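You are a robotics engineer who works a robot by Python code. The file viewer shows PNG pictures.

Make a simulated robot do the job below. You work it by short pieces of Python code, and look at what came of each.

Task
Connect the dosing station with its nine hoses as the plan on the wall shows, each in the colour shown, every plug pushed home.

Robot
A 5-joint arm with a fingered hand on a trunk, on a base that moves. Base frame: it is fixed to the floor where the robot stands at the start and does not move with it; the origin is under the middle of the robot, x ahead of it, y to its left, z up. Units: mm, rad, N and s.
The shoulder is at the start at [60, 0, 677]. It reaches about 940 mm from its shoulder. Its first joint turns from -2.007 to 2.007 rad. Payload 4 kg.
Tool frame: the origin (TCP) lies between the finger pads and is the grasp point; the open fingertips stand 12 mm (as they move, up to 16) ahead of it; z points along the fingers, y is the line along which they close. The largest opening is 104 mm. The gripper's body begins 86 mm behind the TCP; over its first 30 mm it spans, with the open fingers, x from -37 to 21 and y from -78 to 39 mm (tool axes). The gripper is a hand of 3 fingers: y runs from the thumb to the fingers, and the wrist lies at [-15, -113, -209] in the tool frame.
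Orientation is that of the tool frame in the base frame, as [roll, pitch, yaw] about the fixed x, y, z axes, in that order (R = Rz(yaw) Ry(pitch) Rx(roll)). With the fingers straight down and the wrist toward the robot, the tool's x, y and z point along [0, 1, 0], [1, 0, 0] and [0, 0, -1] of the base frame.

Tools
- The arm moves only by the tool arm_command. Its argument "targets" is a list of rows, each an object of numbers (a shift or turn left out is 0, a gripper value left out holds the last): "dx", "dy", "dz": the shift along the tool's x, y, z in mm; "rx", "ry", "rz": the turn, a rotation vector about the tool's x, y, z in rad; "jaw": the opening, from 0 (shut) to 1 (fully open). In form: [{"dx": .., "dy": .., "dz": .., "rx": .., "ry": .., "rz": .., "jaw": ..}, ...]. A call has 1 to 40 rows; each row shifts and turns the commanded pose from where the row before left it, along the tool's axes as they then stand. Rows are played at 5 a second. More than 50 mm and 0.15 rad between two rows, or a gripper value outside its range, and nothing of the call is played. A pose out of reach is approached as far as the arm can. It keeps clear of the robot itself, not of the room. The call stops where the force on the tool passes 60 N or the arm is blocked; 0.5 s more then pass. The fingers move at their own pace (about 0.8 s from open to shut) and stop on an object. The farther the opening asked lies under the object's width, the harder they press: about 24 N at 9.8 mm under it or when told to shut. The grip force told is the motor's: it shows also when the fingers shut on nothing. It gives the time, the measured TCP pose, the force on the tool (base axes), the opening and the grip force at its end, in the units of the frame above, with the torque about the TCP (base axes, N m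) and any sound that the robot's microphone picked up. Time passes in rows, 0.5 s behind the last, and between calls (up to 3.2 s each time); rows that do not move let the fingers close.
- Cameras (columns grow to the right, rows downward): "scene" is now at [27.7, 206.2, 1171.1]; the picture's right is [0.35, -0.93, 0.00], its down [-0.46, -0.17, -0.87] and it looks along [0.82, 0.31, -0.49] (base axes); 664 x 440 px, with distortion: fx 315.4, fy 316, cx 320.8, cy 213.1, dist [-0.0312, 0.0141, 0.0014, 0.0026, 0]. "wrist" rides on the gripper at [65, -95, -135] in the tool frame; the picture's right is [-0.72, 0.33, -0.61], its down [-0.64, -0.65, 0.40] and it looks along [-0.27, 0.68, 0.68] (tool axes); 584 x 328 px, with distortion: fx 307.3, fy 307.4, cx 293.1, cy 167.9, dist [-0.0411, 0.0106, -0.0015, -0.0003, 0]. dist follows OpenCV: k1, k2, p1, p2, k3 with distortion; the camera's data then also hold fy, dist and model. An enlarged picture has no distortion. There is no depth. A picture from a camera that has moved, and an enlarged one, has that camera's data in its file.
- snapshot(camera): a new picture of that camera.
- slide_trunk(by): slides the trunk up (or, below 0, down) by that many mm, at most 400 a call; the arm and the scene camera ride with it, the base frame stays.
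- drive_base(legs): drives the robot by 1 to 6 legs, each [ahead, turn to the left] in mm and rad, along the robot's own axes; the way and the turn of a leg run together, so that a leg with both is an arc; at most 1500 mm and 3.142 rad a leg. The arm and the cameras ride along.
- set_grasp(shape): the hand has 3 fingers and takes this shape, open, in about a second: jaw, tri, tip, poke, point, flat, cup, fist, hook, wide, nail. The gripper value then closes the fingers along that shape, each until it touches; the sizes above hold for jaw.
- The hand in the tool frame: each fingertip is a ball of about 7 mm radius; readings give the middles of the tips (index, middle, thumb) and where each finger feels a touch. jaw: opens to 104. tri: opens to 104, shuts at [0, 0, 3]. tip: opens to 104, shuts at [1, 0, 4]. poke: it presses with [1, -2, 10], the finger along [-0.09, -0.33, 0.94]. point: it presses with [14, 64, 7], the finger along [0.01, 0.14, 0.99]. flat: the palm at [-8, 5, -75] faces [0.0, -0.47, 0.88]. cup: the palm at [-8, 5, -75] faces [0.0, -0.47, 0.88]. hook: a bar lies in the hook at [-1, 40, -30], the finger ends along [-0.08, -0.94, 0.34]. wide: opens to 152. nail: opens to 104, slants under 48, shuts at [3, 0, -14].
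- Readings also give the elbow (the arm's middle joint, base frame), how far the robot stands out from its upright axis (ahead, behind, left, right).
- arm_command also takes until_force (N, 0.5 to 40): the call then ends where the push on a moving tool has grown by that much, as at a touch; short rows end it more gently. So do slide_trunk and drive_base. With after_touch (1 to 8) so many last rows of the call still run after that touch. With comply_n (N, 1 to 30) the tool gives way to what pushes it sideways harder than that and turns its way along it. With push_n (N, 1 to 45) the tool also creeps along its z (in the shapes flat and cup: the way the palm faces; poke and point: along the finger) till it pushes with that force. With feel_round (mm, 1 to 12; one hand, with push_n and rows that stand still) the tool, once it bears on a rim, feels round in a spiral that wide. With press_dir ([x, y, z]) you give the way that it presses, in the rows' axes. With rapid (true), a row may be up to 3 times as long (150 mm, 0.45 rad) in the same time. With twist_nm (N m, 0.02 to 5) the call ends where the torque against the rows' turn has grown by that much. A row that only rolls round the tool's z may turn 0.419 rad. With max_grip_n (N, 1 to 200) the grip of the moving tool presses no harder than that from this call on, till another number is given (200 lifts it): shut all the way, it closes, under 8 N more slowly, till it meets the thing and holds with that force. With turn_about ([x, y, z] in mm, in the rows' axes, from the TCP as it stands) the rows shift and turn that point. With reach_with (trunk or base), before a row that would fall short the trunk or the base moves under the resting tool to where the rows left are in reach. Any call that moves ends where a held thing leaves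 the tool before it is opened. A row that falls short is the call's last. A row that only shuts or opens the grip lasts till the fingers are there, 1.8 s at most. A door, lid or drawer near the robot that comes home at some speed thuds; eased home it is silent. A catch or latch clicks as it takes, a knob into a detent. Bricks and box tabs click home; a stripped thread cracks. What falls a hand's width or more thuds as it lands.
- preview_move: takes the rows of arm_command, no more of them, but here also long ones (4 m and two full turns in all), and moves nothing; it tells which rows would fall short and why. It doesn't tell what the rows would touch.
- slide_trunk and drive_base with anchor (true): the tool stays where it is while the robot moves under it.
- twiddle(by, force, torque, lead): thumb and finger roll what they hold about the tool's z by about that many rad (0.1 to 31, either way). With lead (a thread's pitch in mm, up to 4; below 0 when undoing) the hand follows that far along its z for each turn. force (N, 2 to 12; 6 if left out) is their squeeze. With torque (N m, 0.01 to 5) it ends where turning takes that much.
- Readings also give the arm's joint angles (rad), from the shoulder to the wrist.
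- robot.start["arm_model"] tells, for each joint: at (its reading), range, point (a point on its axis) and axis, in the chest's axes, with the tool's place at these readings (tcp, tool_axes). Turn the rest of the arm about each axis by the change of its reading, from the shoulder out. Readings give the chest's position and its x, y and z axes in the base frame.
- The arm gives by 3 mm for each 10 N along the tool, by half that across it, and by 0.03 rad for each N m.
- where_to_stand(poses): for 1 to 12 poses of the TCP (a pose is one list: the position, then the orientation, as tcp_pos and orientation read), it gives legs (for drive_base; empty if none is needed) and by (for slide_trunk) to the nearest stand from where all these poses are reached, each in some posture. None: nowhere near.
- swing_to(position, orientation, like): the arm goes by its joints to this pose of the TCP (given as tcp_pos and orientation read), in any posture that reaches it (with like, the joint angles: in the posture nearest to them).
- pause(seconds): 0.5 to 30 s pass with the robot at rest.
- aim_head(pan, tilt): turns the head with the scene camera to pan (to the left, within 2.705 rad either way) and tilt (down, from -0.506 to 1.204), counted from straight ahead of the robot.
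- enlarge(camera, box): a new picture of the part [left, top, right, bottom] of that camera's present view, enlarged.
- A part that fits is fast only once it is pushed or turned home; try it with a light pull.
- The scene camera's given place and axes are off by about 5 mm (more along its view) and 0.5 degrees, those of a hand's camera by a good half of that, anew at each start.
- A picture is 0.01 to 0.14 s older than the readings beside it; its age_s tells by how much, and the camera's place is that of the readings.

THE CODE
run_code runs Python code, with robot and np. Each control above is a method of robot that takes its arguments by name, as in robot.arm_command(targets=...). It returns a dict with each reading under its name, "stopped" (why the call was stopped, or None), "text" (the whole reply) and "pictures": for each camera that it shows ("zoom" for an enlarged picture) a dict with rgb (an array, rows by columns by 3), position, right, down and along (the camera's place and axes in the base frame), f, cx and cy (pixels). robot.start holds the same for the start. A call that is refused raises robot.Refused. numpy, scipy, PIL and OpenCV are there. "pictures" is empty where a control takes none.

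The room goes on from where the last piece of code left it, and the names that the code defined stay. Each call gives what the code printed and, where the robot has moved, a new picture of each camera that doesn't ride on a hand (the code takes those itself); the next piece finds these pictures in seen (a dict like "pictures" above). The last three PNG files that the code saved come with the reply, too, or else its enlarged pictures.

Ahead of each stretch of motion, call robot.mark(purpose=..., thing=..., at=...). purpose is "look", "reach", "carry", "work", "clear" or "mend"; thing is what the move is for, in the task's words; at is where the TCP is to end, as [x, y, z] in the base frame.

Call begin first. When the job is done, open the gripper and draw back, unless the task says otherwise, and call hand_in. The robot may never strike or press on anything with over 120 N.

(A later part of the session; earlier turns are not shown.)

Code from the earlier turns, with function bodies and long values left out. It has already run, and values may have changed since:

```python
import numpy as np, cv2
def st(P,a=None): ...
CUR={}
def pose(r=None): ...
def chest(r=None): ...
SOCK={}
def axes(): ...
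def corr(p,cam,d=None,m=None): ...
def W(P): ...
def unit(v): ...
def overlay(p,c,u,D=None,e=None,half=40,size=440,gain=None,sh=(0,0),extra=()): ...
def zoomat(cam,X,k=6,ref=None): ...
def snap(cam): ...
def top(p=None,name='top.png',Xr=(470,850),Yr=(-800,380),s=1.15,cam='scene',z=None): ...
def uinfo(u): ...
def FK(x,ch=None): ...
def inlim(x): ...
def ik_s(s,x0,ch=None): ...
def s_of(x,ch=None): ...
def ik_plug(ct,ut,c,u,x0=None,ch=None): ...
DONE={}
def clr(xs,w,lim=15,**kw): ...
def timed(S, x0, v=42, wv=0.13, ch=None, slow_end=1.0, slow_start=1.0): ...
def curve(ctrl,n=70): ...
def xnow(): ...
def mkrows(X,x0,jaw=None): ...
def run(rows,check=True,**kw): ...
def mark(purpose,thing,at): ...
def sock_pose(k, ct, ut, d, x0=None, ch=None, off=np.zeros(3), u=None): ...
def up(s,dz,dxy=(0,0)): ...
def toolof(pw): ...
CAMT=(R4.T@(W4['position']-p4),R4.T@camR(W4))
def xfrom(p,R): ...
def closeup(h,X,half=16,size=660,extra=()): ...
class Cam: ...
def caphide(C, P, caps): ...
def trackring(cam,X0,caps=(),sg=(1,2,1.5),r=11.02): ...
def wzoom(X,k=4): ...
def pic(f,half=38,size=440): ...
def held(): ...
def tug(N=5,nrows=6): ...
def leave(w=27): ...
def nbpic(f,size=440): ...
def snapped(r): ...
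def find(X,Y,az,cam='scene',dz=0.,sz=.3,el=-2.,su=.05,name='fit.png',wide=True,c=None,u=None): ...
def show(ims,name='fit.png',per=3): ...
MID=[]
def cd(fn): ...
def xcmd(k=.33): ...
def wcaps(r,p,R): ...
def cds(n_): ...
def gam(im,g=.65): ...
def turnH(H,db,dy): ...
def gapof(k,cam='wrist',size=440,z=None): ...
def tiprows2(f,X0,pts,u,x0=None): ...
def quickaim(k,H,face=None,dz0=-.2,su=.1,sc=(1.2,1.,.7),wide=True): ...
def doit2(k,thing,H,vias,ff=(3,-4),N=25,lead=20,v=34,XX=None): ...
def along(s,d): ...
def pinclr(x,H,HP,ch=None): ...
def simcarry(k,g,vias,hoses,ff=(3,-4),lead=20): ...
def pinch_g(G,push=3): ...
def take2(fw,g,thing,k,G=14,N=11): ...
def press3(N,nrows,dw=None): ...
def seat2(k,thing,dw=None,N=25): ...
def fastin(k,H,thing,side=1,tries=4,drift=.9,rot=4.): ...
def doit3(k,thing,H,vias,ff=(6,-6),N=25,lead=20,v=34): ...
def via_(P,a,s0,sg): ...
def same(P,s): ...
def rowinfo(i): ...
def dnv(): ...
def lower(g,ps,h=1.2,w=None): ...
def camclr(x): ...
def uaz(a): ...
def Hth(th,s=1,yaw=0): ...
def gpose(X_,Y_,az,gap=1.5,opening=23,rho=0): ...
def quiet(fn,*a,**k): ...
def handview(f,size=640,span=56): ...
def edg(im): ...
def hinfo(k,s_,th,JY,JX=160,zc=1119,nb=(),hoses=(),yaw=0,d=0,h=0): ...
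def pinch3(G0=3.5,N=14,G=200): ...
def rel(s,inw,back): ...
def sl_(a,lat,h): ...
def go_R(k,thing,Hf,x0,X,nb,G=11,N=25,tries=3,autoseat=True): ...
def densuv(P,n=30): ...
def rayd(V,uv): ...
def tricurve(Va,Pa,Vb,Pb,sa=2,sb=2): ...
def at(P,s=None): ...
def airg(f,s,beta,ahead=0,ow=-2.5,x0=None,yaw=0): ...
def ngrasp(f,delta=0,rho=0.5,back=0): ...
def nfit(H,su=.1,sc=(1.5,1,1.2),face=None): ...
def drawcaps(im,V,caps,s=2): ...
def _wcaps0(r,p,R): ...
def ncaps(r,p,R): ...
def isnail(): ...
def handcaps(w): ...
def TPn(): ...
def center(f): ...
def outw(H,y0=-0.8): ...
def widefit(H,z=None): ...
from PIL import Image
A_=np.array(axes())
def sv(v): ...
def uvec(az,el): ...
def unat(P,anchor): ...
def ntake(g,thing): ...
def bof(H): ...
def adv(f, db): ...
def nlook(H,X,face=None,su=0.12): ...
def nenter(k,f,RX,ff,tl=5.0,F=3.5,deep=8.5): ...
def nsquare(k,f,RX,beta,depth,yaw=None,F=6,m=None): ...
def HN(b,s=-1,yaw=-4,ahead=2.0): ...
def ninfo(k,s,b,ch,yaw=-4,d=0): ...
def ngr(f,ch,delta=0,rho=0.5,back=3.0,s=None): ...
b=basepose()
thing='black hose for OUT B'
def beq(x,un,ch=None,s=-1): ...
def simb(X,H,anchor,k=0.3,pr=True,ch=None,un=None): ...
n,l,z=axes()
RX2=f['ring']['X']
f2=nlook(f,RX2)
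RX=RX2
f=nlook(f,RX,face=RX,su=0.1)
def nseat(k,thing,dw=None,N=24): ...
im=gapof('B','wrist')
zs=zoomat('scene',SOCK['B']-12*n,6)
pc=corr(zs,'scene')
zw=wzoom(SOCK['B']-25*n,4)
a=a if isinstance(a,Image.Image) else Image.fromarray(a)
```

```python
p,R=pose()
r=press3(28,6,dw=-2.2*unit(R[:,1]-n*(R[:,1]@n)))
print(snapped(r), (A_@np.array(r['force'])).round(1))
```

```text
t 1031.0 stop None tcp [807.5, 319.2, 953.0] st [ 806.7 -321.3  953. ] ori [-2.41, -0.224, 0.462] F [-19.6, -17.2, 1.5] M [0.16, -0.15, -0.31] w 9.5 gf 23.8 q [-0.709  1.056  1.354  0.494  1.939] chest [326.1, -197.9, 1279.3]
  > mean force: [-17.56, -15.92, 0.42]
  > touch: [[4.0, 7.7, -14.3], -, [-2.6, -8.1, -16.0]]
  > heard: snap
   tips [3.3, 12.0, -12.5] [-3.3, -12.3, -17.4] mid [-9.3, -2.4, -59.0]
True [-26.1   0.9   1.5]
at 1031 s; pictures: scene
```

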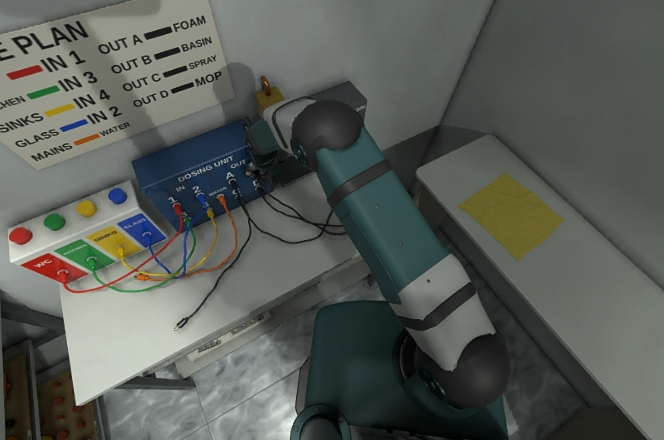

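```python
def nseat(k,thing,dw=None,N=25):
    n,l,z=axes(); mark('work',thing,SOCK[k]-12*n)
    r=press3(N,7,dw=dw); ok=snapped(r)
    for i in range(2):
        if ok or not held(): break
        F=np.array(r['force']); Fl=F-n*(F@n); d=0.42*Fl; d*=min(1,2.5/max(np.linalg.norm(d),1e-6)); print('side',(A_@Fl).round(1))
        r=press3(N+3,6,dw=d); ok=snapped(r)
    if not ok: print('NO SNAP'); return False
    tug(4,7)
    mark('clear',thing,pose()[0]); run([dict(jaw=0.25)],False); DONE[k]=thing
    return True
r=tug(4,8)
mark('clear',thing,pose()[0]); run([dict(jaw=0.25)],False); DONE['B']=thing
im=gapof('B','scene'); im2=gapof('A','scene'); im3=gapof('WATER','scene'); show([im,im2,im3])
```

```text
t 1032.8 stop None tcp [803.0, 318.2, 954.7] st [ 802.7 -319.   954.7] ori [-2.408, -0.23, 0.47] F [5.9, 2.6, -1.5] M [-0.02, 0.05, 0.08] w 8.9 gf 24.2 q [-0.712  1.031  1.401  0.463  1.93 ] chest [330.1, -195.1, 1278.8]
  > mean force: [0.55, -0.57, -0.84]
  > touch: [[3.0, 8.2, -12.3], -, [-0.1, -8.6, -14.9]]
   tips [3.3, 12.0, -12.5] [-0.3, -13.1, -15.2] mid [-9.3, -2.4, -59.0]
    pull 6.1
t 1035.0 stop None tcp [802.4, 319.2, 955.5] st [ 802.9 -317.8  955.5] ori [-2.408, -0.23, 0.47] F [-1.3, -1.9, 1.5] M [-0.01, -0.03, -0.03] w 27.3 gf 0.0 q [-0.712  1.033  1.396  0.468  1.932] chest [328.5, -195.6, 1278.7]
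  > mean force: [1.17, -0.31, -0.26]
  > touch: [-, [-7.1, 2.2, -24.5], -]
B gap to SOCK 1.7 to ring 1.9 [89] 0.78 ring [ 0.3 -0.   0.4] 17 63
A gap to SOCK 1.0 to ring 1.4 [96] 0.97 ring [ 0.4 -0.1  0.6] 63 63
WATER gap to SOCK 1.6 to ring 1.9 [110] 0.96 ring [ 0.3 -0.1  0.5] 63 63
at 1035 s; pictures: scene, fit.png
```

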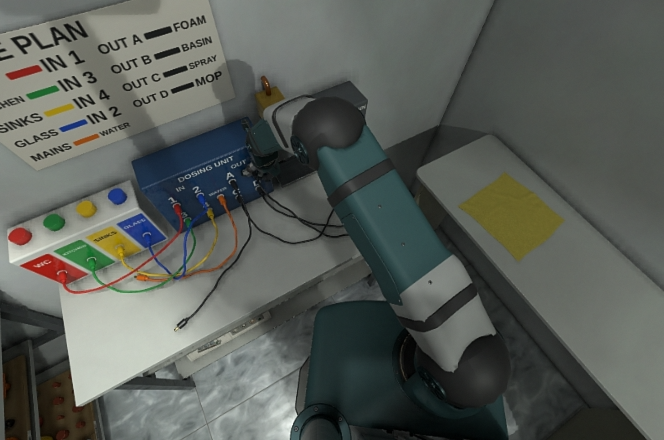

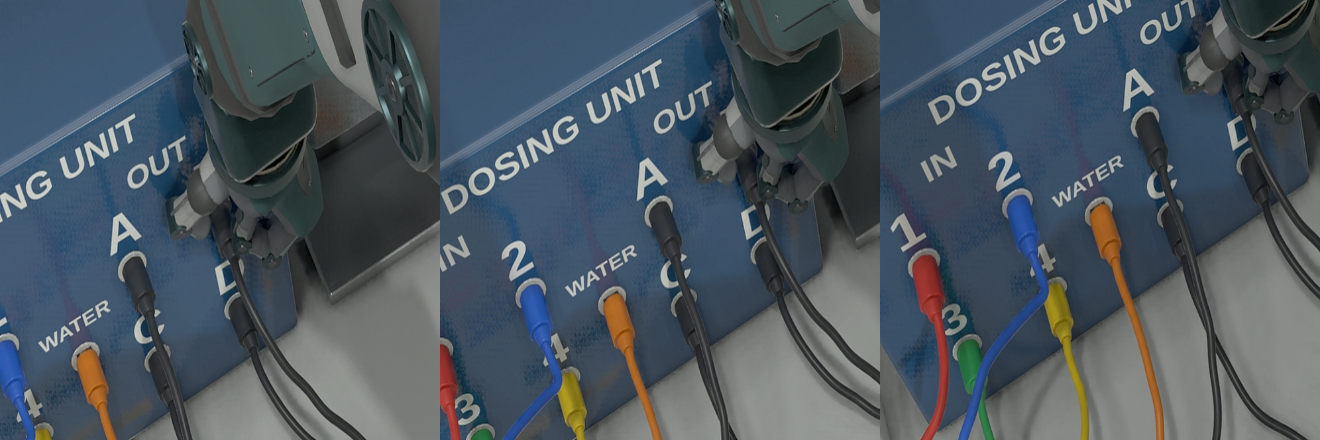

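```python
fR=dict(c=W([525,-645,829.7]),u=uvec(-108,0))
gR=ngr(fR,chest()); print(gR['x'].round(2),gR['beta'],gR['ok'],s_of(gR['x']).round(2))
x0,s0,s1=leave()
sR=up(s_of(gR['x']),130)
ctrl=[s0,s1,np.r_[W([710,-400,1050]),2.75,1.3],np.r_[W([600,-560,1040]),2.6,0.4],sR]
X=timed(curve(ctrl,90),x0,v=45,wv=0.14); print(len(X),all(inlim(x) for x in X),clr(X,27,15))
assert all(inlim(x) for x in X)
mark('clear',thing,sR[:3])
r=run(mkrows(X,x0,27),False)
ps=snap('scene'); top(Xr=(450,850),Yr=(-780,-200),s=2.1,p=ps)
pw=snap('wrist'); Image.fromarray(pw['rgb']).resize((1168,656),Image.LANCZOS).save('c.png')
im=gapof('B','scene')
```

```text
[-0.04  1.16  2.09 -0.79 -0.34] 12.3 True [ 825.21 -110.96  815.67    2.46   -0.34]
18 True {'unit': (3.6, 'tprox', 0), 'plug B': (2.9, 'tip', 0)}
t 1039.1 stop None tcp [826.3, -111.2, 945.5] st [ 525.2 -647.5  945.5] ori [3.139, 0.215, 2.011] F [0.0, -0.4, 0.3] M [0.03, -0.03, 0.01] w 27.0 gf 0.1 q [-0.038  0.745  2.309 -0.592 -0.346] chest [328.6, -195.4, 1278.7]
B gap to SOCK 0.7 to ring 1.0 [106] 0.93 ring [0.3 0.  0.6] 63 63
at 1039 s; pictures: scene, top.png, c.png
```

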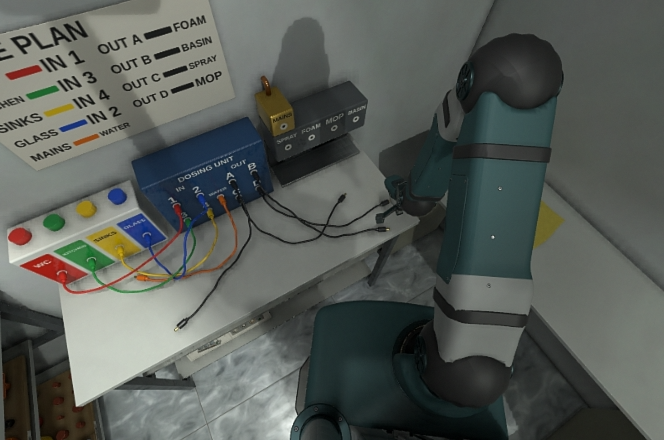

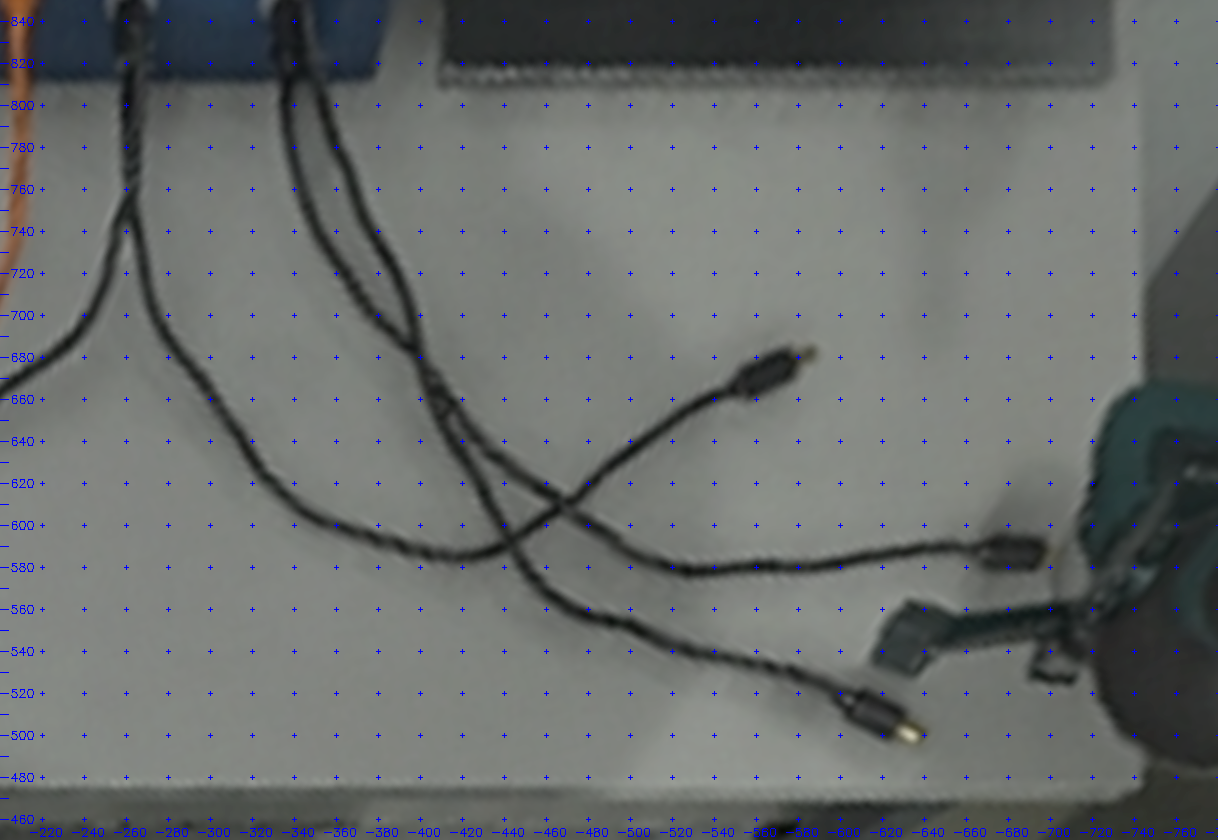

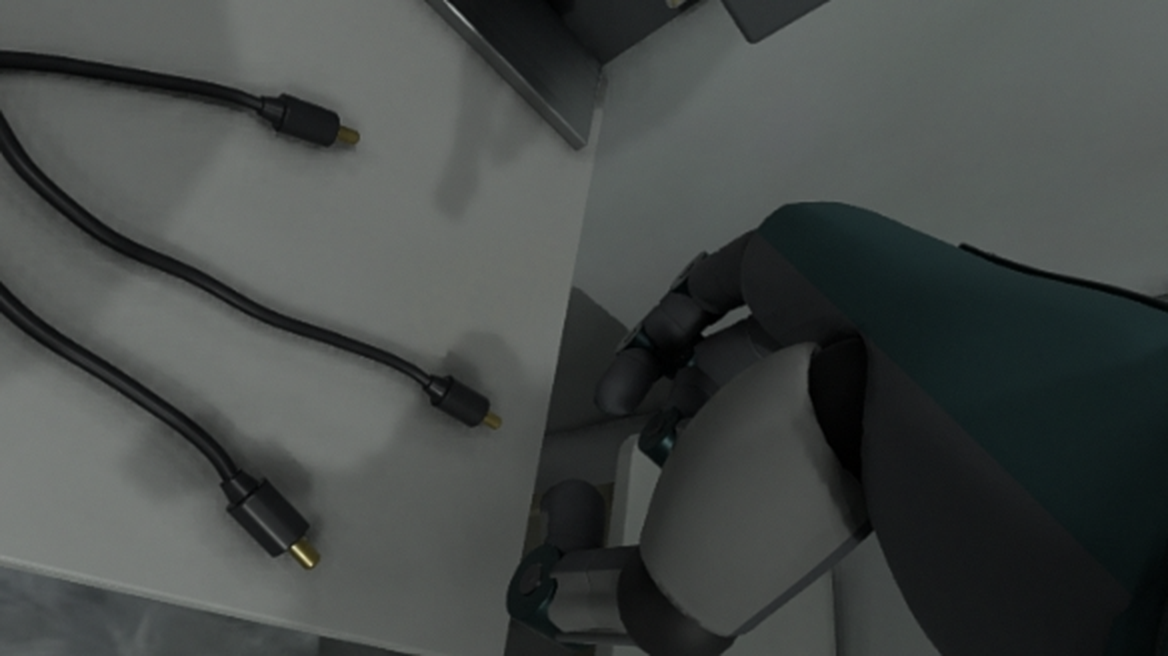

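```python
f1=find(512,-614,-120,'scene',name=None); f=find(512,-614,-120,'wrist',name=None)
g=ngr(f,chest(),back=3.5,s=-1); print(g['x'].round(2),g['beta'],g['ok'],outw(g),clr([g['x']],27,20),g['ut'])
zs=zoomat('scene',W([615,-450,830]),6)
def big(z,name,g_=0.6):
    a=gam(z['rgb'],g_); a=a if isinstance(a,Image.Image) else Image.fromarray(a); a.resize((a.size[0]*2,a.size[1]*2),Image.LANCZOS).save(name)
big(zs,'a.png',0.8); show([pic(f1),pic(f)])
```

```text
plug [ 510.1 -616.7  829.7] az -114.2 el -2.8 [135] 0.99 shift [-1.9 -2.7  0. ]
plug [ 509.6 -617.   829.7] az -114.8 el -2.2 [127] 0.95 shift [-2.4 -3.   0. ]
[-0.06  1.16  2.16 -0.84 -0.16] 8.0 True out -2.38 ahead 3.93 beta 8.0 yaw -0.0 {'table': (-1.1, 'tdist', 0)} [-0.99  -0.     0.139]
at 1039 s; pictures: a.png, fit.png
```

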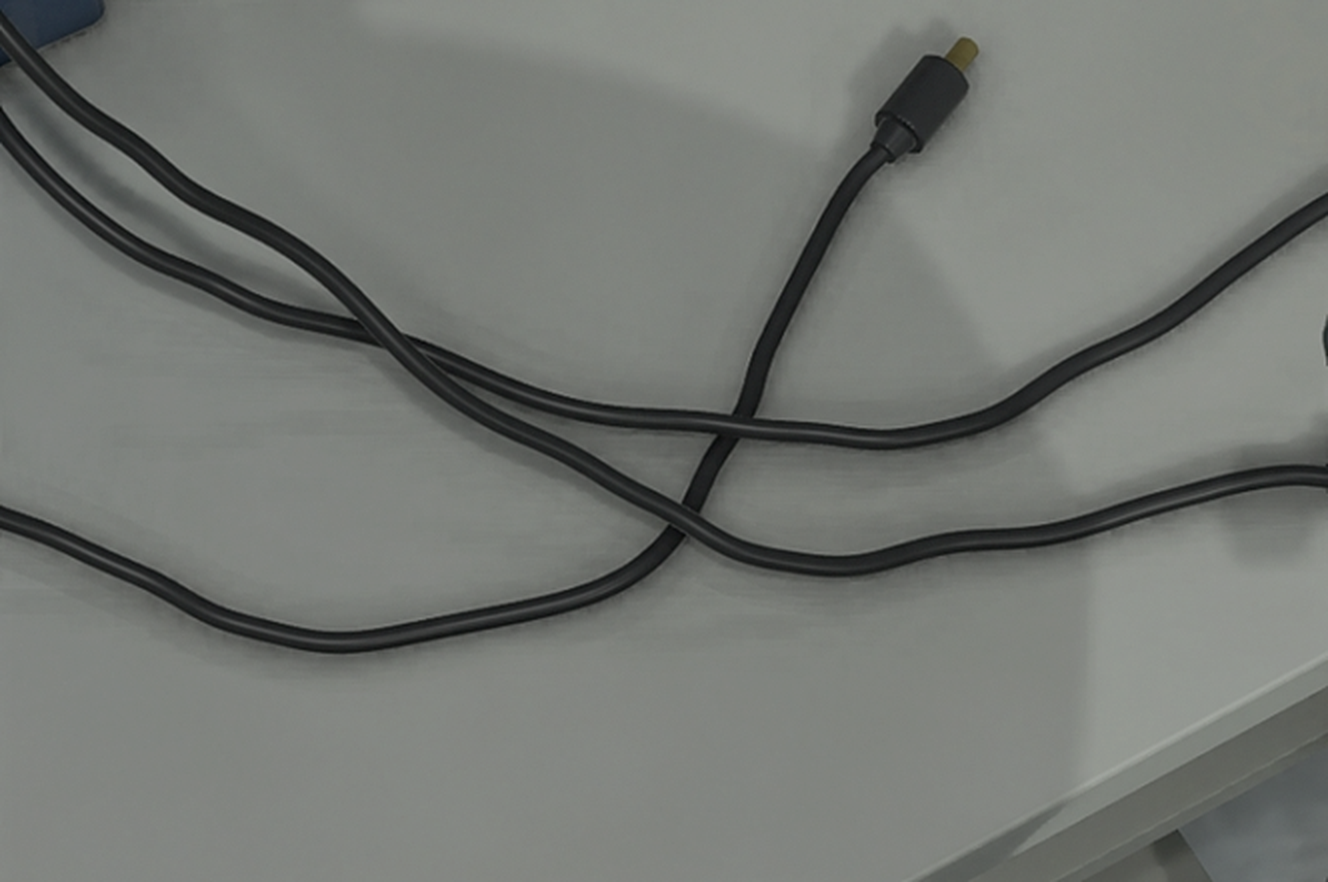

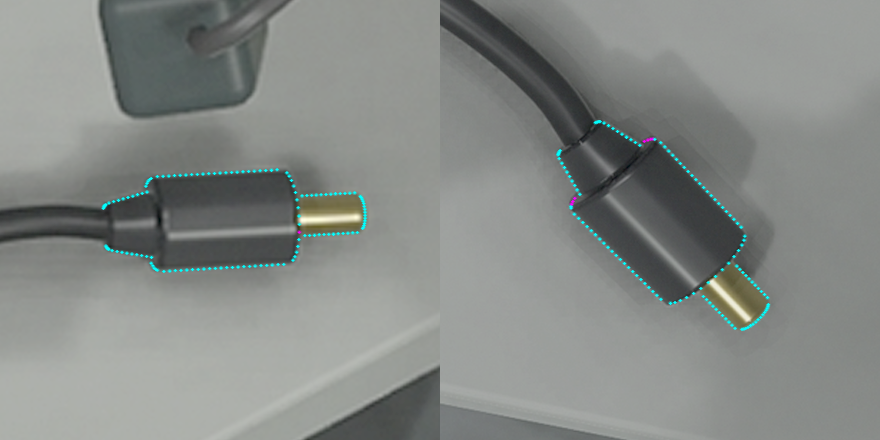

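```python
thing='black hose from OUT B to BASIN'; k='BASIN'
def flat(f):
    g_=dict(f); g_['u']=unit(np.r_[f['u'][:2],0]); return g_
def npick(f,thing,s=-1,back=3.5,vias=(),v=36):
    g=ngr(flat(f),chest(),back=back,s=s); x0=xnow(); s0=s_of(x0); sg=s_of(g['x']); assert g['ok']
    X=timed(curve([s0]+list(vias)+[up(sg,60),up(sg,18)],60),x0,v=v,wv=0.13)
    assert all(inlim(x) for x in X); print(len(X),clr(X,27,12))
    mark('reach',thing,sg[:3]); run(mkrows(X,x0,27),False)
    S=st(f['c']); az=np.degrees(np.arctan2(*(A_@f['u'])[[1,0]]))
    f2=find(S[0],S[1],az,'wrist',name=None)
    if f2['frac']<0.8 or np.linalg.norm(f2['c']-f['c'])>3: print('CHECK'); return f2,None,None
    g=ngr(flat(f2),chest(),back=back,s=s)
    return f2,g,ntake(g,thing)
f2,g,Nn=npick(f,thing); show([pic(f2)]+([pic(Nn)] if Nn else []))
```

```text
8 {}
t 1040.9 stop None tcp [795.9, -99.8, 832.5] st [ 510.9 -618.4  832.5] ori [3.124, 0.105, 1.892] F [-0.3, 0.6, 0.1] M [-0.03, -0.02, -0.01] w 27.0 gf 0.1 q [-0.059  1.108  2.199 -0.834 -0.169] chest [328.7, -195.4, 1278.7]
plug [ 509.2 -616.2  829.7] az -113.4 el -2.8 [98] 0.8 shift [-0.5  0.8  0. ]
t 1043.0 stop stopped in row 7: the force on the tool changed by as much as was asked; the commanded pose now lies on the row's line, as far along as the tool got tcp [791.2, -97.3, 813.4] st [ 509.2 -613.3  813.4] ori [3.136, 0.115, 1.919] F [-1.2, 0.0, 2.5] M [0.01, -0.04, 0.03] w 27.0 gf 0.1 q [-0.068  1.166  2.164 -0.848 -0.188] chest [328.5, -195.5, 1278.7]
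  > touch: [[5.8, 16.0, -7.6], -, -]
t 1045.3 stop None tcp [790.7, -96.5, 813.8] st [ 509.4 -612.4  813.8] ori [3.134, 0.117, 1.918] F [-0.8, -0.9, 3.9] M [0.08, -0.03, -0.03] w 12.9 gf 6.2 q [-0.068  1.168  2.162 -0.85  -0.188] chest [328.4, -195.7, 1278.7]
  > mean force: [0.37, -0.29, 2.87]
  > touch: [[3.7, 11.3, -12.1], -, [3.1, -8.7, -14.8]]
in hand [ -2.28  -0.07 -15.05] beta 4.6 yaw -2.4 az -115.9 el 2.1 inl [76] 0.89
out -2.33 ahead 4.39 beta 4.6 yaw -2.4 0.8941176470588236 [ 508.6 -616.5  829.3] az -115.9 el 2.1
at 1045 s; pictures: scene, fit.png
```

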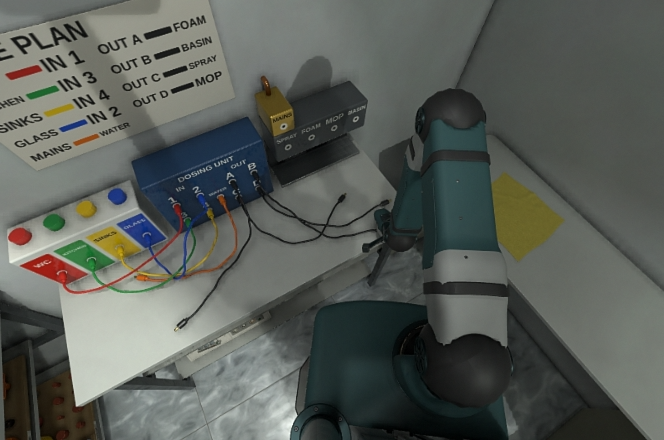

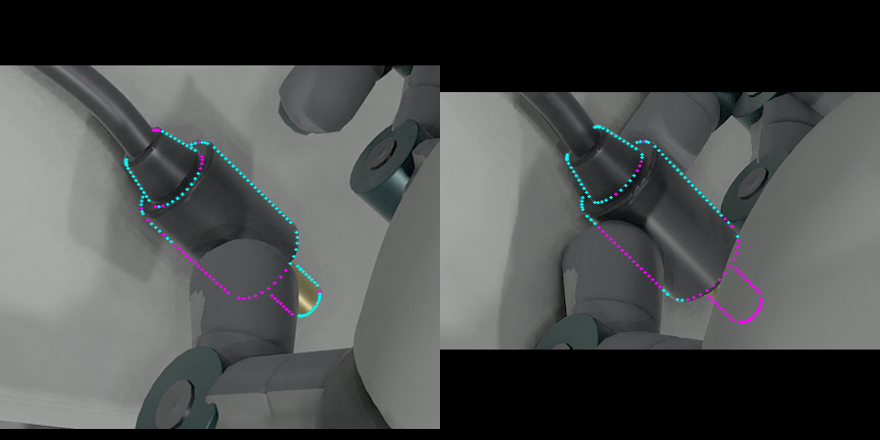

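```python
x0=xcmd(); sg=s_of(x0)
Hs=HN(25,-1,-4,3.5); xs,e=sock_pose('BASIN',Hs['ct'],Hs['ut'],42,np.array([0,.8,1.3,.5,-2.2])); ss=s_of(xs); print(st(ss[:3]),ss[3:],xs.round(2))
mid=[(518,-610,850,2.35,-0.45),(580,-622,925,2.25,-1.15),(690,-665,1003,2.5,-1.9)]
ctrl=[sg]+[np.r_[W(m[:3]),m[3],m[4]] for m in mid]+[ss]
X=timed(curve(ctrl,90),x0,v=26,wv=0.115); assert all(inlim(x) for x in X)
print(len(X),clr(X[2:],11,15),[round(np.linalg.norm(FK(x)[0]-(SOCK['B']-34*n))) for x in X[::3]])
mark('carry',thing,ctrl[-1][:3])
r=run(mkrows(X,x0),False,max_grip_n=24)
MID[:]=[]
Nn=widefit(HN(15,-1,-4,3.8)); print(outw(Nn),uinfo(Nn['u']))
show([pic(Nn)])
pw=snap('wrist'); Image.fromarray(pw['rgb']).resize((1168,656),Image.LANCZOS).save('c.png')
```

```text
[ 763.422 -697.99  1000.97 ] [ 2.817 -2.318] [-0.23  0.99  1.33  0.5  -2.32]
25 {'table': (12.0, 'tprox', 0)} [419, 402, 381, 362, 349, 345, 351, 364, 370]
t 1050.8 stop None tcp [1035.7, 12.1, 998.7] st [ 762.2 -701.3  998.7] ori [-2.272, 0.234, -2.015] F [0.7, 0.8, -0.9] M [0.0, -0.01, -0.05] w 9.7 gf 24.0 q [-0.223  0.993  1.33   0.497 -2.318] chest [328.7, -195.3, 1278.7]
  > touch: [[4.0, 7.8, -14.5], -, [2.9, -9.4, -15.2]]
   wide [ -1.   -1.2 -15.1] out -1.73 ahead 3.72 beta 15.7 yaw -0.6 0.95
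out -1.73 ahead 3.72 beta 15.7 yaw -0.6 az 8.8 el 3.7
at 1051 s; pictures: scene, fit.png, c.png
```

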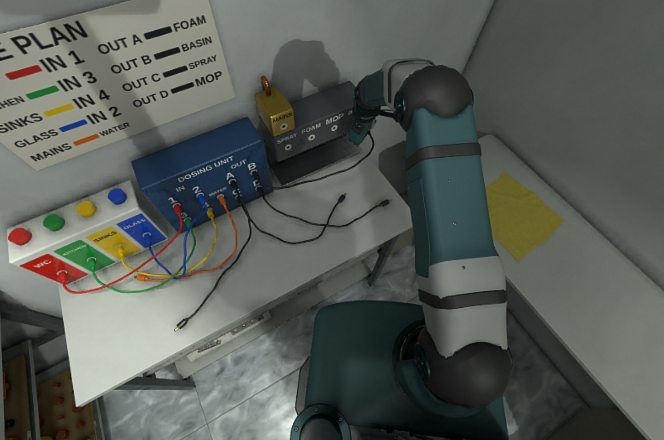

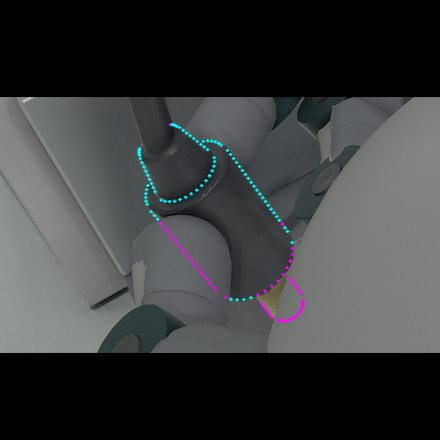

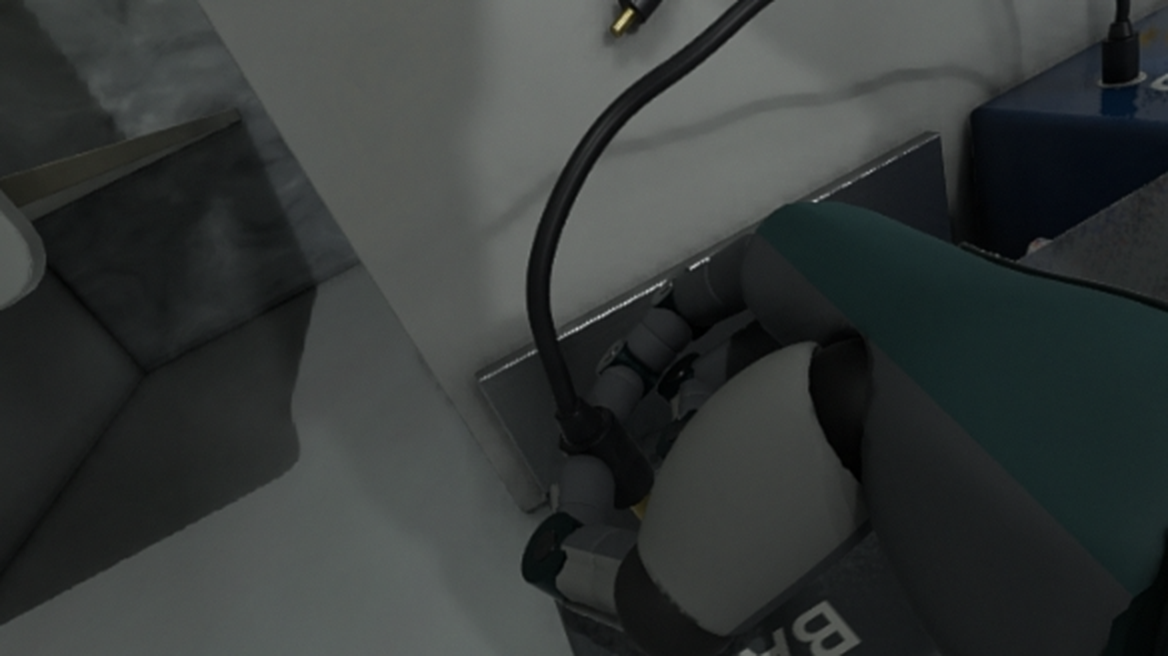

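```python
Nn=nfit(turnH(Nn,2,0),su=.2); print(outw(Nn),uinfo(Nn['u']),Nn['frac'])
print(cds('ringvis'))
def rvis(x,k):
    p_,R_=FK(x); C=p_+R_@CAMT[0]; caps=wcaps(CUR,p_,R_)
    t=np.linspace(0,2*np.pi,64,endpoint=False); P=SOCK[k]+11*(np.cos(t)[:,None]*l+np.sin(t)[:,None]*z)
    Rc=R_@CAMT[1]; q=(P-C)@Rc; uv=q[:,:2]/q[:,2:]*307.3+[293,168]
    inside=(uv[:,0]>3)&(uv[:,0]<580)&(uv[:,1]>3)&(uv[:,1]<325)
    H=HN(b,-1,-2,3.7); c=p_+R_@H['ct']; u=R_@H['ut']
    hid=caphide(C,P,caps+[(c-12*u,c+8*u,8.6),(c,c+23*u,3.6)])
    return int((~hid&inside).sum()), np.round(uv.mean(0))
for b in (18,24,30,36):
    H=HN(b,-1,-2,3.7)
    for d in (17.5,25):
        xs,e=sock_pose('BASIN',H['ct'],H['ut'],d,xnow())
        try: print(b,d,rvis(xs,'BASIN'),rvis(xs,'MOP'),rvis(xs,'D'),rvis(xs,'B'))
        except Exception as e: print(e)
zs=zoomat('scene',Nn['c'],6); big(zs,'a.png')
```

```text
in hand [ -0.89  -1.29 -15.27] beta 15.9 yaw -0.5 az 8.7 el 3.5 inl [82] 0.94
out -1.73 ahead 3.70 beta 15.9 yaw -0.5 az 8.7 el 3.5 0.9425287356321839
ringvis: camat p, R C2 =>cam; wcaps r copy pop_jump_if_ CUR p, R C3 =>caps; p R, H 'ct' [] @ + =>c; R H 'ut' [] @ =>u; axes C0 unpack_seque =>n, l; =>z; np .linspace 0 2 np .pi * 18 False ('endpoint',) C4 =>th; np .cos th C1 None None build_slice2 None build_tuple2 [] l * np .sin th C1 None None build_slice2 None build_tuple2 [] z * + =>D; caps, c 20 u * - c 22 u * + 8.0 build_tuple3 build_list1 + handcaps 14 C1 get_iter nm a b r_ swap build_list0 swap get_iter for_iter unpack_seque =>nm, a; =>b; =>r_; nm ('prox', 'm1', 'palm') contains_op pop_jump_if_ jump_backwar p, R a @ + p, R b @ + r_ build_tuple3 list_append jump_backwar end_for swap =>r_; =>b; =>a; =>nm; + =>caps; build_map0 =>o; NAMES get_iter for_iter =>k; SOCK k [] cam 'position' [] - cam 'along'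 [] @ 60 bool(<) pop_jump_if_ jump_backwar SOCK k [] 12 D * + =>P; proj cam P C2 =>uv; caphide cam 'position' [] P caps C3 unary_invert uv None None build_slice2 0 build_tuple2 [] 3 > & uv None None build_slice2 0 build_tuple2 [] 581 < & uv None None build_slice2 1 build_tuple2 [] 3 > & uv None None build_slice2 1 build_tuple2 [] 325 < & =>v; SOCK k [] cam 'position' [] - =>d; round float v .mean C0 C1 2 C2 round np .linalg .norm d C1 C1 round float unit d C1 n @ C1 2 C2 build_tuple3 o k =>; jump_backwar end_for o .items C0 get_iter k v swap build_map0 swap get_iter for_iter unpack_seque =>k; =>v; v 0 [] 0.3 bool(>) pop_jump_if_ jump_backwar k v map_add jump_backwar end_for swap =>v; =>k; return_value swap swap =>r_; =>b; =>a; =>nm; reraise swap swap =>v; =>k; reraise 


18 17.5 (0, array([325., 260.])) (35, array([431., 179.])) (0, array([538., -12.])) (0, array([645., -35.]))
18 25 (0, array([331., 268.])) (23, array([434., 188.])) (0, array([540.,  -5.])) (0, array([646., -25.]))
24 17.5 (6, array([320., 260.])) (18, array([432., 190.])) (22, array([559.,   1.])) (0, array([670.,  -8.]))
24 25 (0, array([324., 268.])) (0, array([434., 199.])) (49, array([560.,   8.])) (0, array([669.,   1.]))
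30 17.5 (0, array([314., 260.])) (0, array([433., 202.])) (24, array([581.,  18.])) (0, array([695.,  24.]))
30 25 (3, array([318., 268.])) (0, array([433., 211.])) (25, array([581.,  26.])) (0, array([692.,  34.]))
36 17.5 (0, array([309., 259.])) (0, array([432., 215.])) (0, array([605.,  42.])) (0, array([718.,  64.]))
36 25 (0, array([311., 267.])) (0, array([432., 224.])) (0, array([603.,  49.])) (0, array([714.,  73.]))
at 1051 s; pictures: a.png
```

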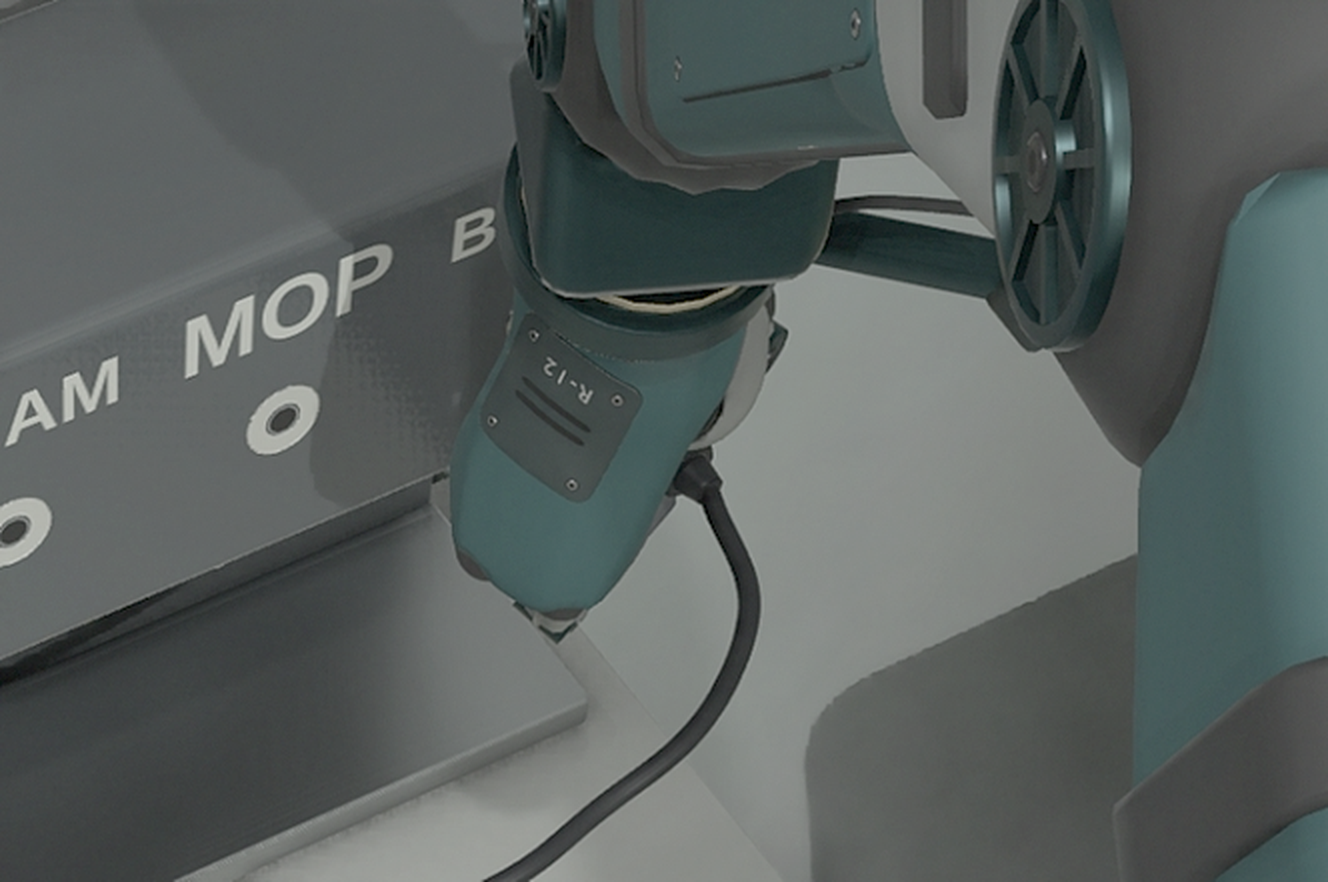

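```python
b=20
for pit,j7 in ((2.8,-2.32),(2.6,-2.45),(2.45,-2.55),(2.35,-2.65)):
    for P in ([772,-700,1002],[772,-685,1002],[772,-670,1002],[772,-685,990],[772,-700,985],[772,-700,1020]):
        x=ik_s(np.r_[W(P),pit,j7],xnow())
        print(pit,j7,P,rvis(x,'BASIN'),rvis(x,'MOP')[0],clr([x],10,15),uinfo(FK(x)[1]@Nn['ut']))
```

```text
2.8 -2.32 [772, -700, 1002] (0, array([329., 276.])) 0 {} az 9.4 el 4.3
2.8 -2.32 [772, -685, 1002] (0, array([306., 289.])) 0 {} az 10.5 el 4.3
2.8 -2.32 [772, -670, 1002] (15, array([282., 302.])) 0 {} az 11.7 el 4.3
2.8 -2.32 [772, -685, 990] (8, array([313., 304.])) 0 {} az 10.5 el 4.3
2.8 -2.32 [772, -700, 985] (0, array([341., 297.])) 11 {} az 9.4 el 4.3
2.8 -2.32 [772, -700, 1020] (2, array([317., 257.])) 0 {} az 9.4 el 4.3
2.6 -2.45 [772, -700, 1002] (0, array([318., 276.])) 0 {} az 17.3 el 11.6
2.6 -2.45 [772, -685, 1002] (0, array([294., 284.])) 0 {} az 18.4 el 11.6
2.6 -2.45 [772, -670, 1002] (14, array([269., 292.])) 0 {} az 19.6 el 11.6
2.6 -2.45 [772, -685, 990] (9, array([299., 302.])) 0 {} az 18.4 el 11.6
2.6 -2.45 [772, -700, 985] (0, array([327., 300.])) 10 {} az 17.3 el 11.6
2.6 -2.45 [772, -700, 1020] (0, array([310., 253.])) 0 {} az 17.3 el 11.6
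2.45 -2.55 [772, -700, 1002] (4, array([311., 274.])) 0 {} az 23.8 el 15.6
2.45 -2.55 [772, -685, 1002] (0, array([286., 279.])) 0 {} az 25.0 el 15.6
2.45 -2.55 [772, -670, 1002] (29, array([261., 283.])) 0 {} az 26.2 el 15.6
2.45 -2.55 [772, -685, 990] (0, array([289., 297.])) 0 {} az 25.0 el 15.6
2.45 -2.55 [772, -700, 985] (0, array([316., 300.])) 24 {} az 23.8 el 15.6
2.45 -2.55 [772, -700, 1020] (0, array([306., 249.])) 0 {} az 23.8 el 15.6
2.35 -2.65 [772, -700, 1002] (4, array([304., 273.])) 0 {} az 29.8 el 16.3
2.35 -2.65 [772, -685, 1002] (0, array([280., 275.])) 0 {} az 31.0 el 16.3
2.35 -2.65 [772, -670, 1002] (36, array([255., 276.])) 0 {} az 32.2 el 16.3
2.35 -2.65 [772, -685, 990] (0, array([280., 294.])) 13 {} az 31.0 el 16.3
2.35 -2.65 [772, -700, 985] (0, array([307., 300.])) 34 {} az 29.8 el 16.3
2.35 -2.65 [772, -700, 1020] (0, array([302., 248.])) 0 {} az 29.8 el 16.3
at 1051 s; pictures: none, as the robot has not moved
```

```python
x0=xcmd(); s1=np.r_[W([776,-660,1012]),2.42,-2.6]; x1=ik_s(s1,x0); print(rvis(x1,'BASIN'),clr([x1],10,15))
X=timed(curve([s_of(x0),s1],30),x0,v=20,wv=0.11)
mark('carry',thing,s1[:3]); run(mkrows(X,x0),False)
def ringat(k,f,sg=(1.2,2.5,2.5)):
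    z2=wzoom(SOCK[k],4); p2,R2=toolof(z2); cam=Cam(corr(z2,'wrist'))
    caps=wcaps(CUR,p2,R2)+[(f['c']-20*f['u'],f['c']+22*f['u'],9.5)]
    rg=trackring(cam,SOCK[k],caps,sg=sg); print(k,'ring',st(rg['X']-SOCK[k]).round(2),rg['n'],rg['of'],'view',unit(st(rg['X']-cam.C)).round(2))
    rg['im']=nbpic({'nb':(cam.p,rg)}); rg['v']=unit(rg['X']-cam.C); return rg
Nn=nfit(turnH(Nn,3,0),su=.2); print(outw(Nn),uinfo(Nn['u']),Nn['frac'])
rg=ringat('BASIN',Nn)
Nn2=nfit(Nn,su=.2); print(outw(Nn2),uinfo(Nn2['u']),Nn2['frac'])
show([pic(Nn2),rg['im']])
```

```text
(64, array([241., 265.])) {}
t 1053.1 stop None tcp [1018.3, 52.9, 1013.6] st [ 777.5 -659.7 1013.6] ori [-1.85, 0.347, -1.579] F [-1.0, 0.4, -0.7] M [0.04, 0.02, -0.04] w 9.5 gf 23.7 q [-0.283  0.895  1.71  -0.187 -2.602] chest [328.7, -195.3, 1278.7]
  > touch: [[4.6, 7.8, -14.1], -, [3.4, -9.5, -16.4]]
in hand [ -0.41  -1.43 -15.22] beta 19.2 yaw 0.4 az 27.3 el 13.4 inl [75] 0.85
out -1.59 ahead 3.31 beta 19.2 yaw 0.4 az 27.3 el 13.4 0.8522727272727273
BASIN ring [-1.97 -0.11  0.27] 88 90 view [ 0.87 -0.12 -0.48]
in hand [ -0.33  -1.59 -15.36] beta 19.8 yaw 0.9 az 26.9 el 12.6 inl [77] 0.88
out -1.58 ahead 3.35 beta 19.8 yaw 0.9 az 26.9 el 12.6 0.875
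at 1053 s; pictures: scene, fit.png
```

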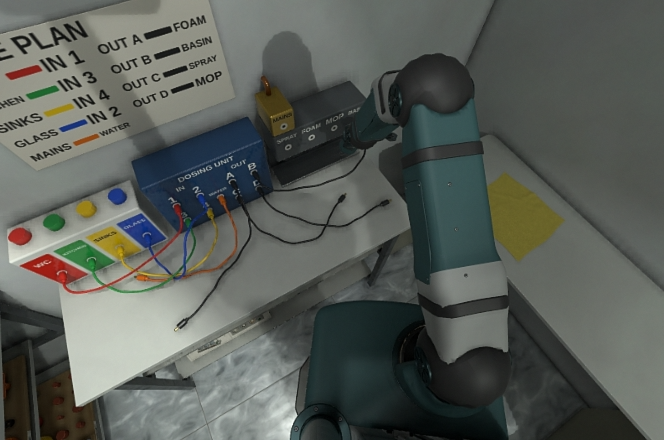

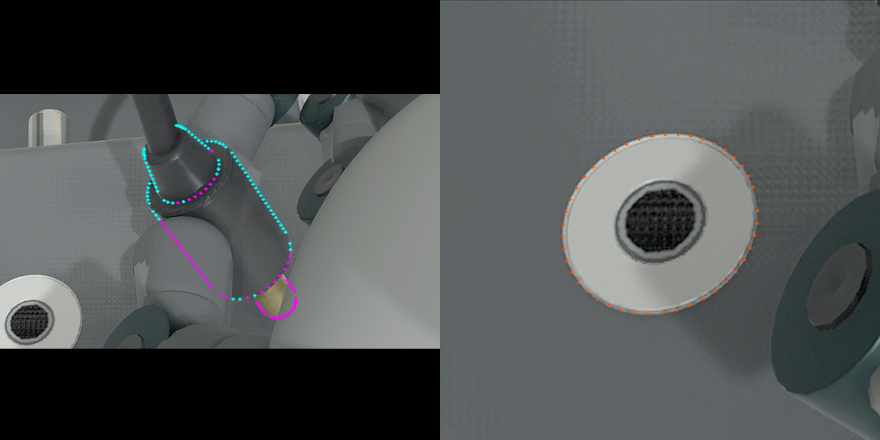

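```python
def ringfix(k,rg,xo=-0.7):
    e=st(rg['X']-SOCK[k])[0]; return rg['X']+rg['v']*(xo-e)/(rg['v']@n)
RX=ringfix('BASIN',rg); print(st(RX-SOCK['BASIN']))
def npre(k,H,RX,ff=0,d=4.0,v=20):
    Hp=adv(H,ff); x0=xfrom(*H['pose']); ch=chest()
    xs,e=ik_plug(Hp['ct'],Hp['ut'],RX-(d+25.2)*n,n,x0,ch); assert e<.1 and inlim(xs)
    ss=s_of(xs); s0=s_of(x0); m=0.25*s0+0.75*ss; m[:3]-=n*max(0,(m[:3]-ss[:3])@n+9)
    X=timed(curve([s0,m,ss],30),x0,v=v,wv=0.12); print(len(X),clr(X,10,6))
    mark('carry',thing,ss[:3]); run(mkrows(X,x0),False)
    return nlook(Hp,RX)
Nn2=nlook(Nn2,RX)
f=npre('BASIN',Nn2,RX,1.5)
f2=nlook(f,RX)
show([pic(f),closeup(f2,RX)])
```

```text
[-0.7   -0.296 -0.426]
   t 1053.1 out -1.57 ahead 3.36 beta 18.9 yaw 0.3 az 27.5 el 13.6 fit 0.85 err [-22.3  50.3  14.5]
9 {}
t 1055.4 stop None tcp [1052.4, 31.4, 998.0] st [ 787.6 -698.7  998. ] ori [-2.315, 0.246, -2.126] F [-0.1, 0.3, 0.0] M [0.03, -0.01, -0.08] w 9.7 gf 23.6 q [-0.243  1.07   1.164  0.606 -2.19 ] chest [328.7, -195.3, 1278.7]
  > touch: [[4.5, 7.4, -14.7], -, [4.8, -9.0, -15.4]]
   t 1055.4 out -0.59 ahead 4.06 beta 19.3 yaw -6.5 az -3.7 el 5.5 fit 0.90 err [-3.5 -2.   1.8]
   t 1055.4 out -0.60 ahead 4.06 beta 19.2 yaw -6.6 az -3.7 el 5.6 fit 0.91 err [-3.4 -2.   1.8]
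at 1055 s; pictures: scene, fit.png
```

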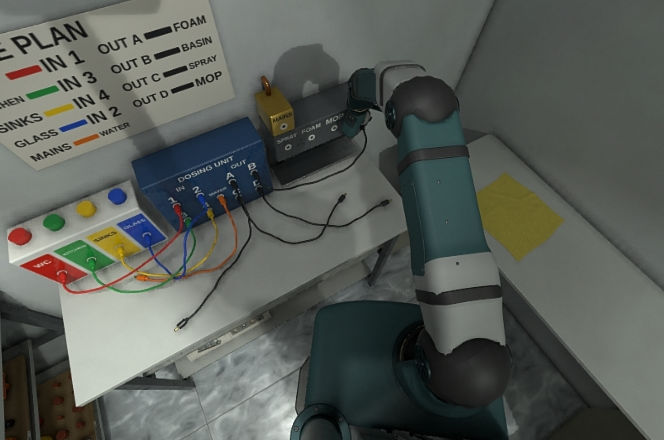

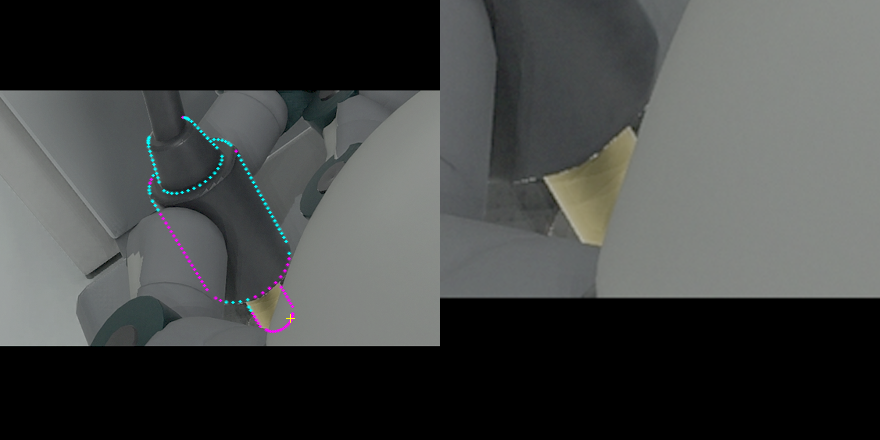

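```python
f=nlook(f2,RX)
r=nenter('BASIN',f,RX,0.3,tl=4.0)
f=nlook(f,RX,face=RX,su=0.1)
show([pic(f),closeup(f,RX)])
```

```text
t 1055.4 out -0.61 ahead 4.06 beta 19.2 yaw -6.6 az -3.8 el 5.6 fit 0.89 err [-3.4 -2.   1.8]
t 1057.6 stop stopped in row 8: the force on the tool changed by as much as was asked; the commanded pose now lies on the row's line, as far along as the tool got tcp [1055.8, 38.1, 997.9] st [ 794.7 -696.2  997.9] ori [-2.333, 0.215, -2.106] F [1.1, 0.5, 0.2] M [0.0, -0.01, -0.08] w 9.8 gf 24.0 q [-0.25   1.108  1.075  0.688 -2.21 ] chest [328.8, -195.4, 1278.7]
  > touch: [[2.8, 6.7, -13.8], -, [4.1, -9.8, -15.6]]
   t 1057.6 out -0.77 ahead 4.55 beta 19.0 yaw -7.3 az -2.8 el 4.3 fit 0.90 err [ 6.  -0.5  0.9]
at 1058 s; pictures: scene, fit.png
```

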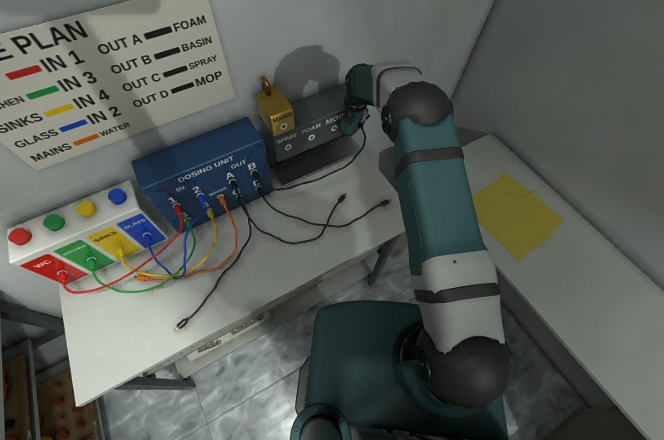

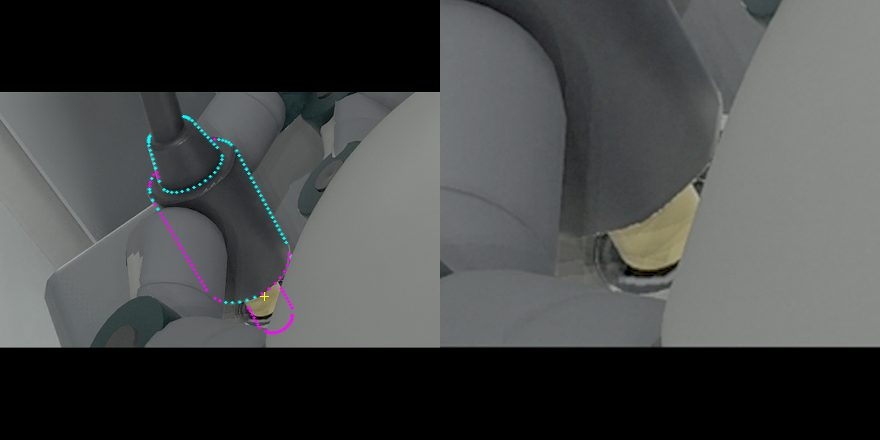

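```python
lat=f['u']-n*(f['u']@n)
ok=nseat('BASIN',thing,dw=24*lat)
print(ok)
try:
    im=gapof('BASIN','wrist'); show([im])
except Exception as e: print(e)
```

```text
t 1059.5 stop None tcp [1062.9, 44.4, 998.2] st [ 804.2 -696.5  998.2] ori [-2.338, 0.212, -2.105] F [-16.1, -16.1, 1.0] M [0.14, -0.14, 0.17] w 10.6 gf 23.8 q [-0.255  1.154  0.99   0.738 -2.206] chest [327.9, -196.5, 1278.7]
  > mean force: [-12.01, -12.35, -0.16]
  > touch: [[3.7, 6.1, -14.3], -, [7.0, -8.6, -16.0]]
   tips [4.3, 11.2, -14.8] [7.1, -13.4, -16.3] mid [-8.5, -2.0, -58.0]
side [ 0.  -0.7  1. ]
t 1061.2 stop None tcp [1064.9, 46.0, 997.2] st [ 806.7 -696.7  997.2] ori [-2.338, 0.209, -2.096] F [-18.1, -20.2, 1.2] M [0.17, -0.11, 0.52] w 10.6 gf 24.1 q [-0.258  1.166  0.962  0.754 -2.213] chest [326.7, -197.1, 1278.8]
  > mean force: [-16.42, -18.02, 0.89]
  > touch: [[4.5, 6.8, -14.0], [-17.6, 23.5, -28.5], [7.4, -9.2, -16.0]]
  > heard: snap
   tips [4.3, 11.2, -14.8] [7.1, -13.4, -16.3] mid [-8.7, -3.1, -58.4]
t 1062.8 stop None tcp [1060.4, 43.0, 999.2] st [ 801.4 -695.8  999.2] ori [-2.336, 0.214, -2.108] F [4.2, 3.5, 0.8] M [-0.03, 0.02, -0.08] w 9.4 gf 23.9 q [-0.251  1.129  1.028  0.716 -2.206] chest [330.1, -194.4, 1278.0]
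  > mean force: [0.25, -0.94, 0.76]
  > touch: [[3.9, 7.6, -13.8], -, [3.4, -9.9, -16.1]]
   tips [2.6, 11.2, -14.6] [2.5, -13.6, -16.4] mid [-8.7, -1.4, -59.0]
    pull 5.5
t 1064.3 stop None tcp [1060.0, 42.7, 999.6] st [ 800.9 -695.7  999.6] ori [-2.334, 0.214, -2.105] F [-0.1, -0.7, 0.4] M [-0.02, -0.01, -0.05] w 26.9 gf 0.0 q [-0.251  1.131  1.025  0.719 -2.208] chest [329.2, -195.8, 1277.5]
  > mean force: [1.12, 1.65, 0.09]
True
BASIN gap to SOCK 1.1 to ring 1.2 [57] 0.56 ring [0.1 0.6 0.7] 17 18
at 1064 s; pictures: scene, fit.png
```

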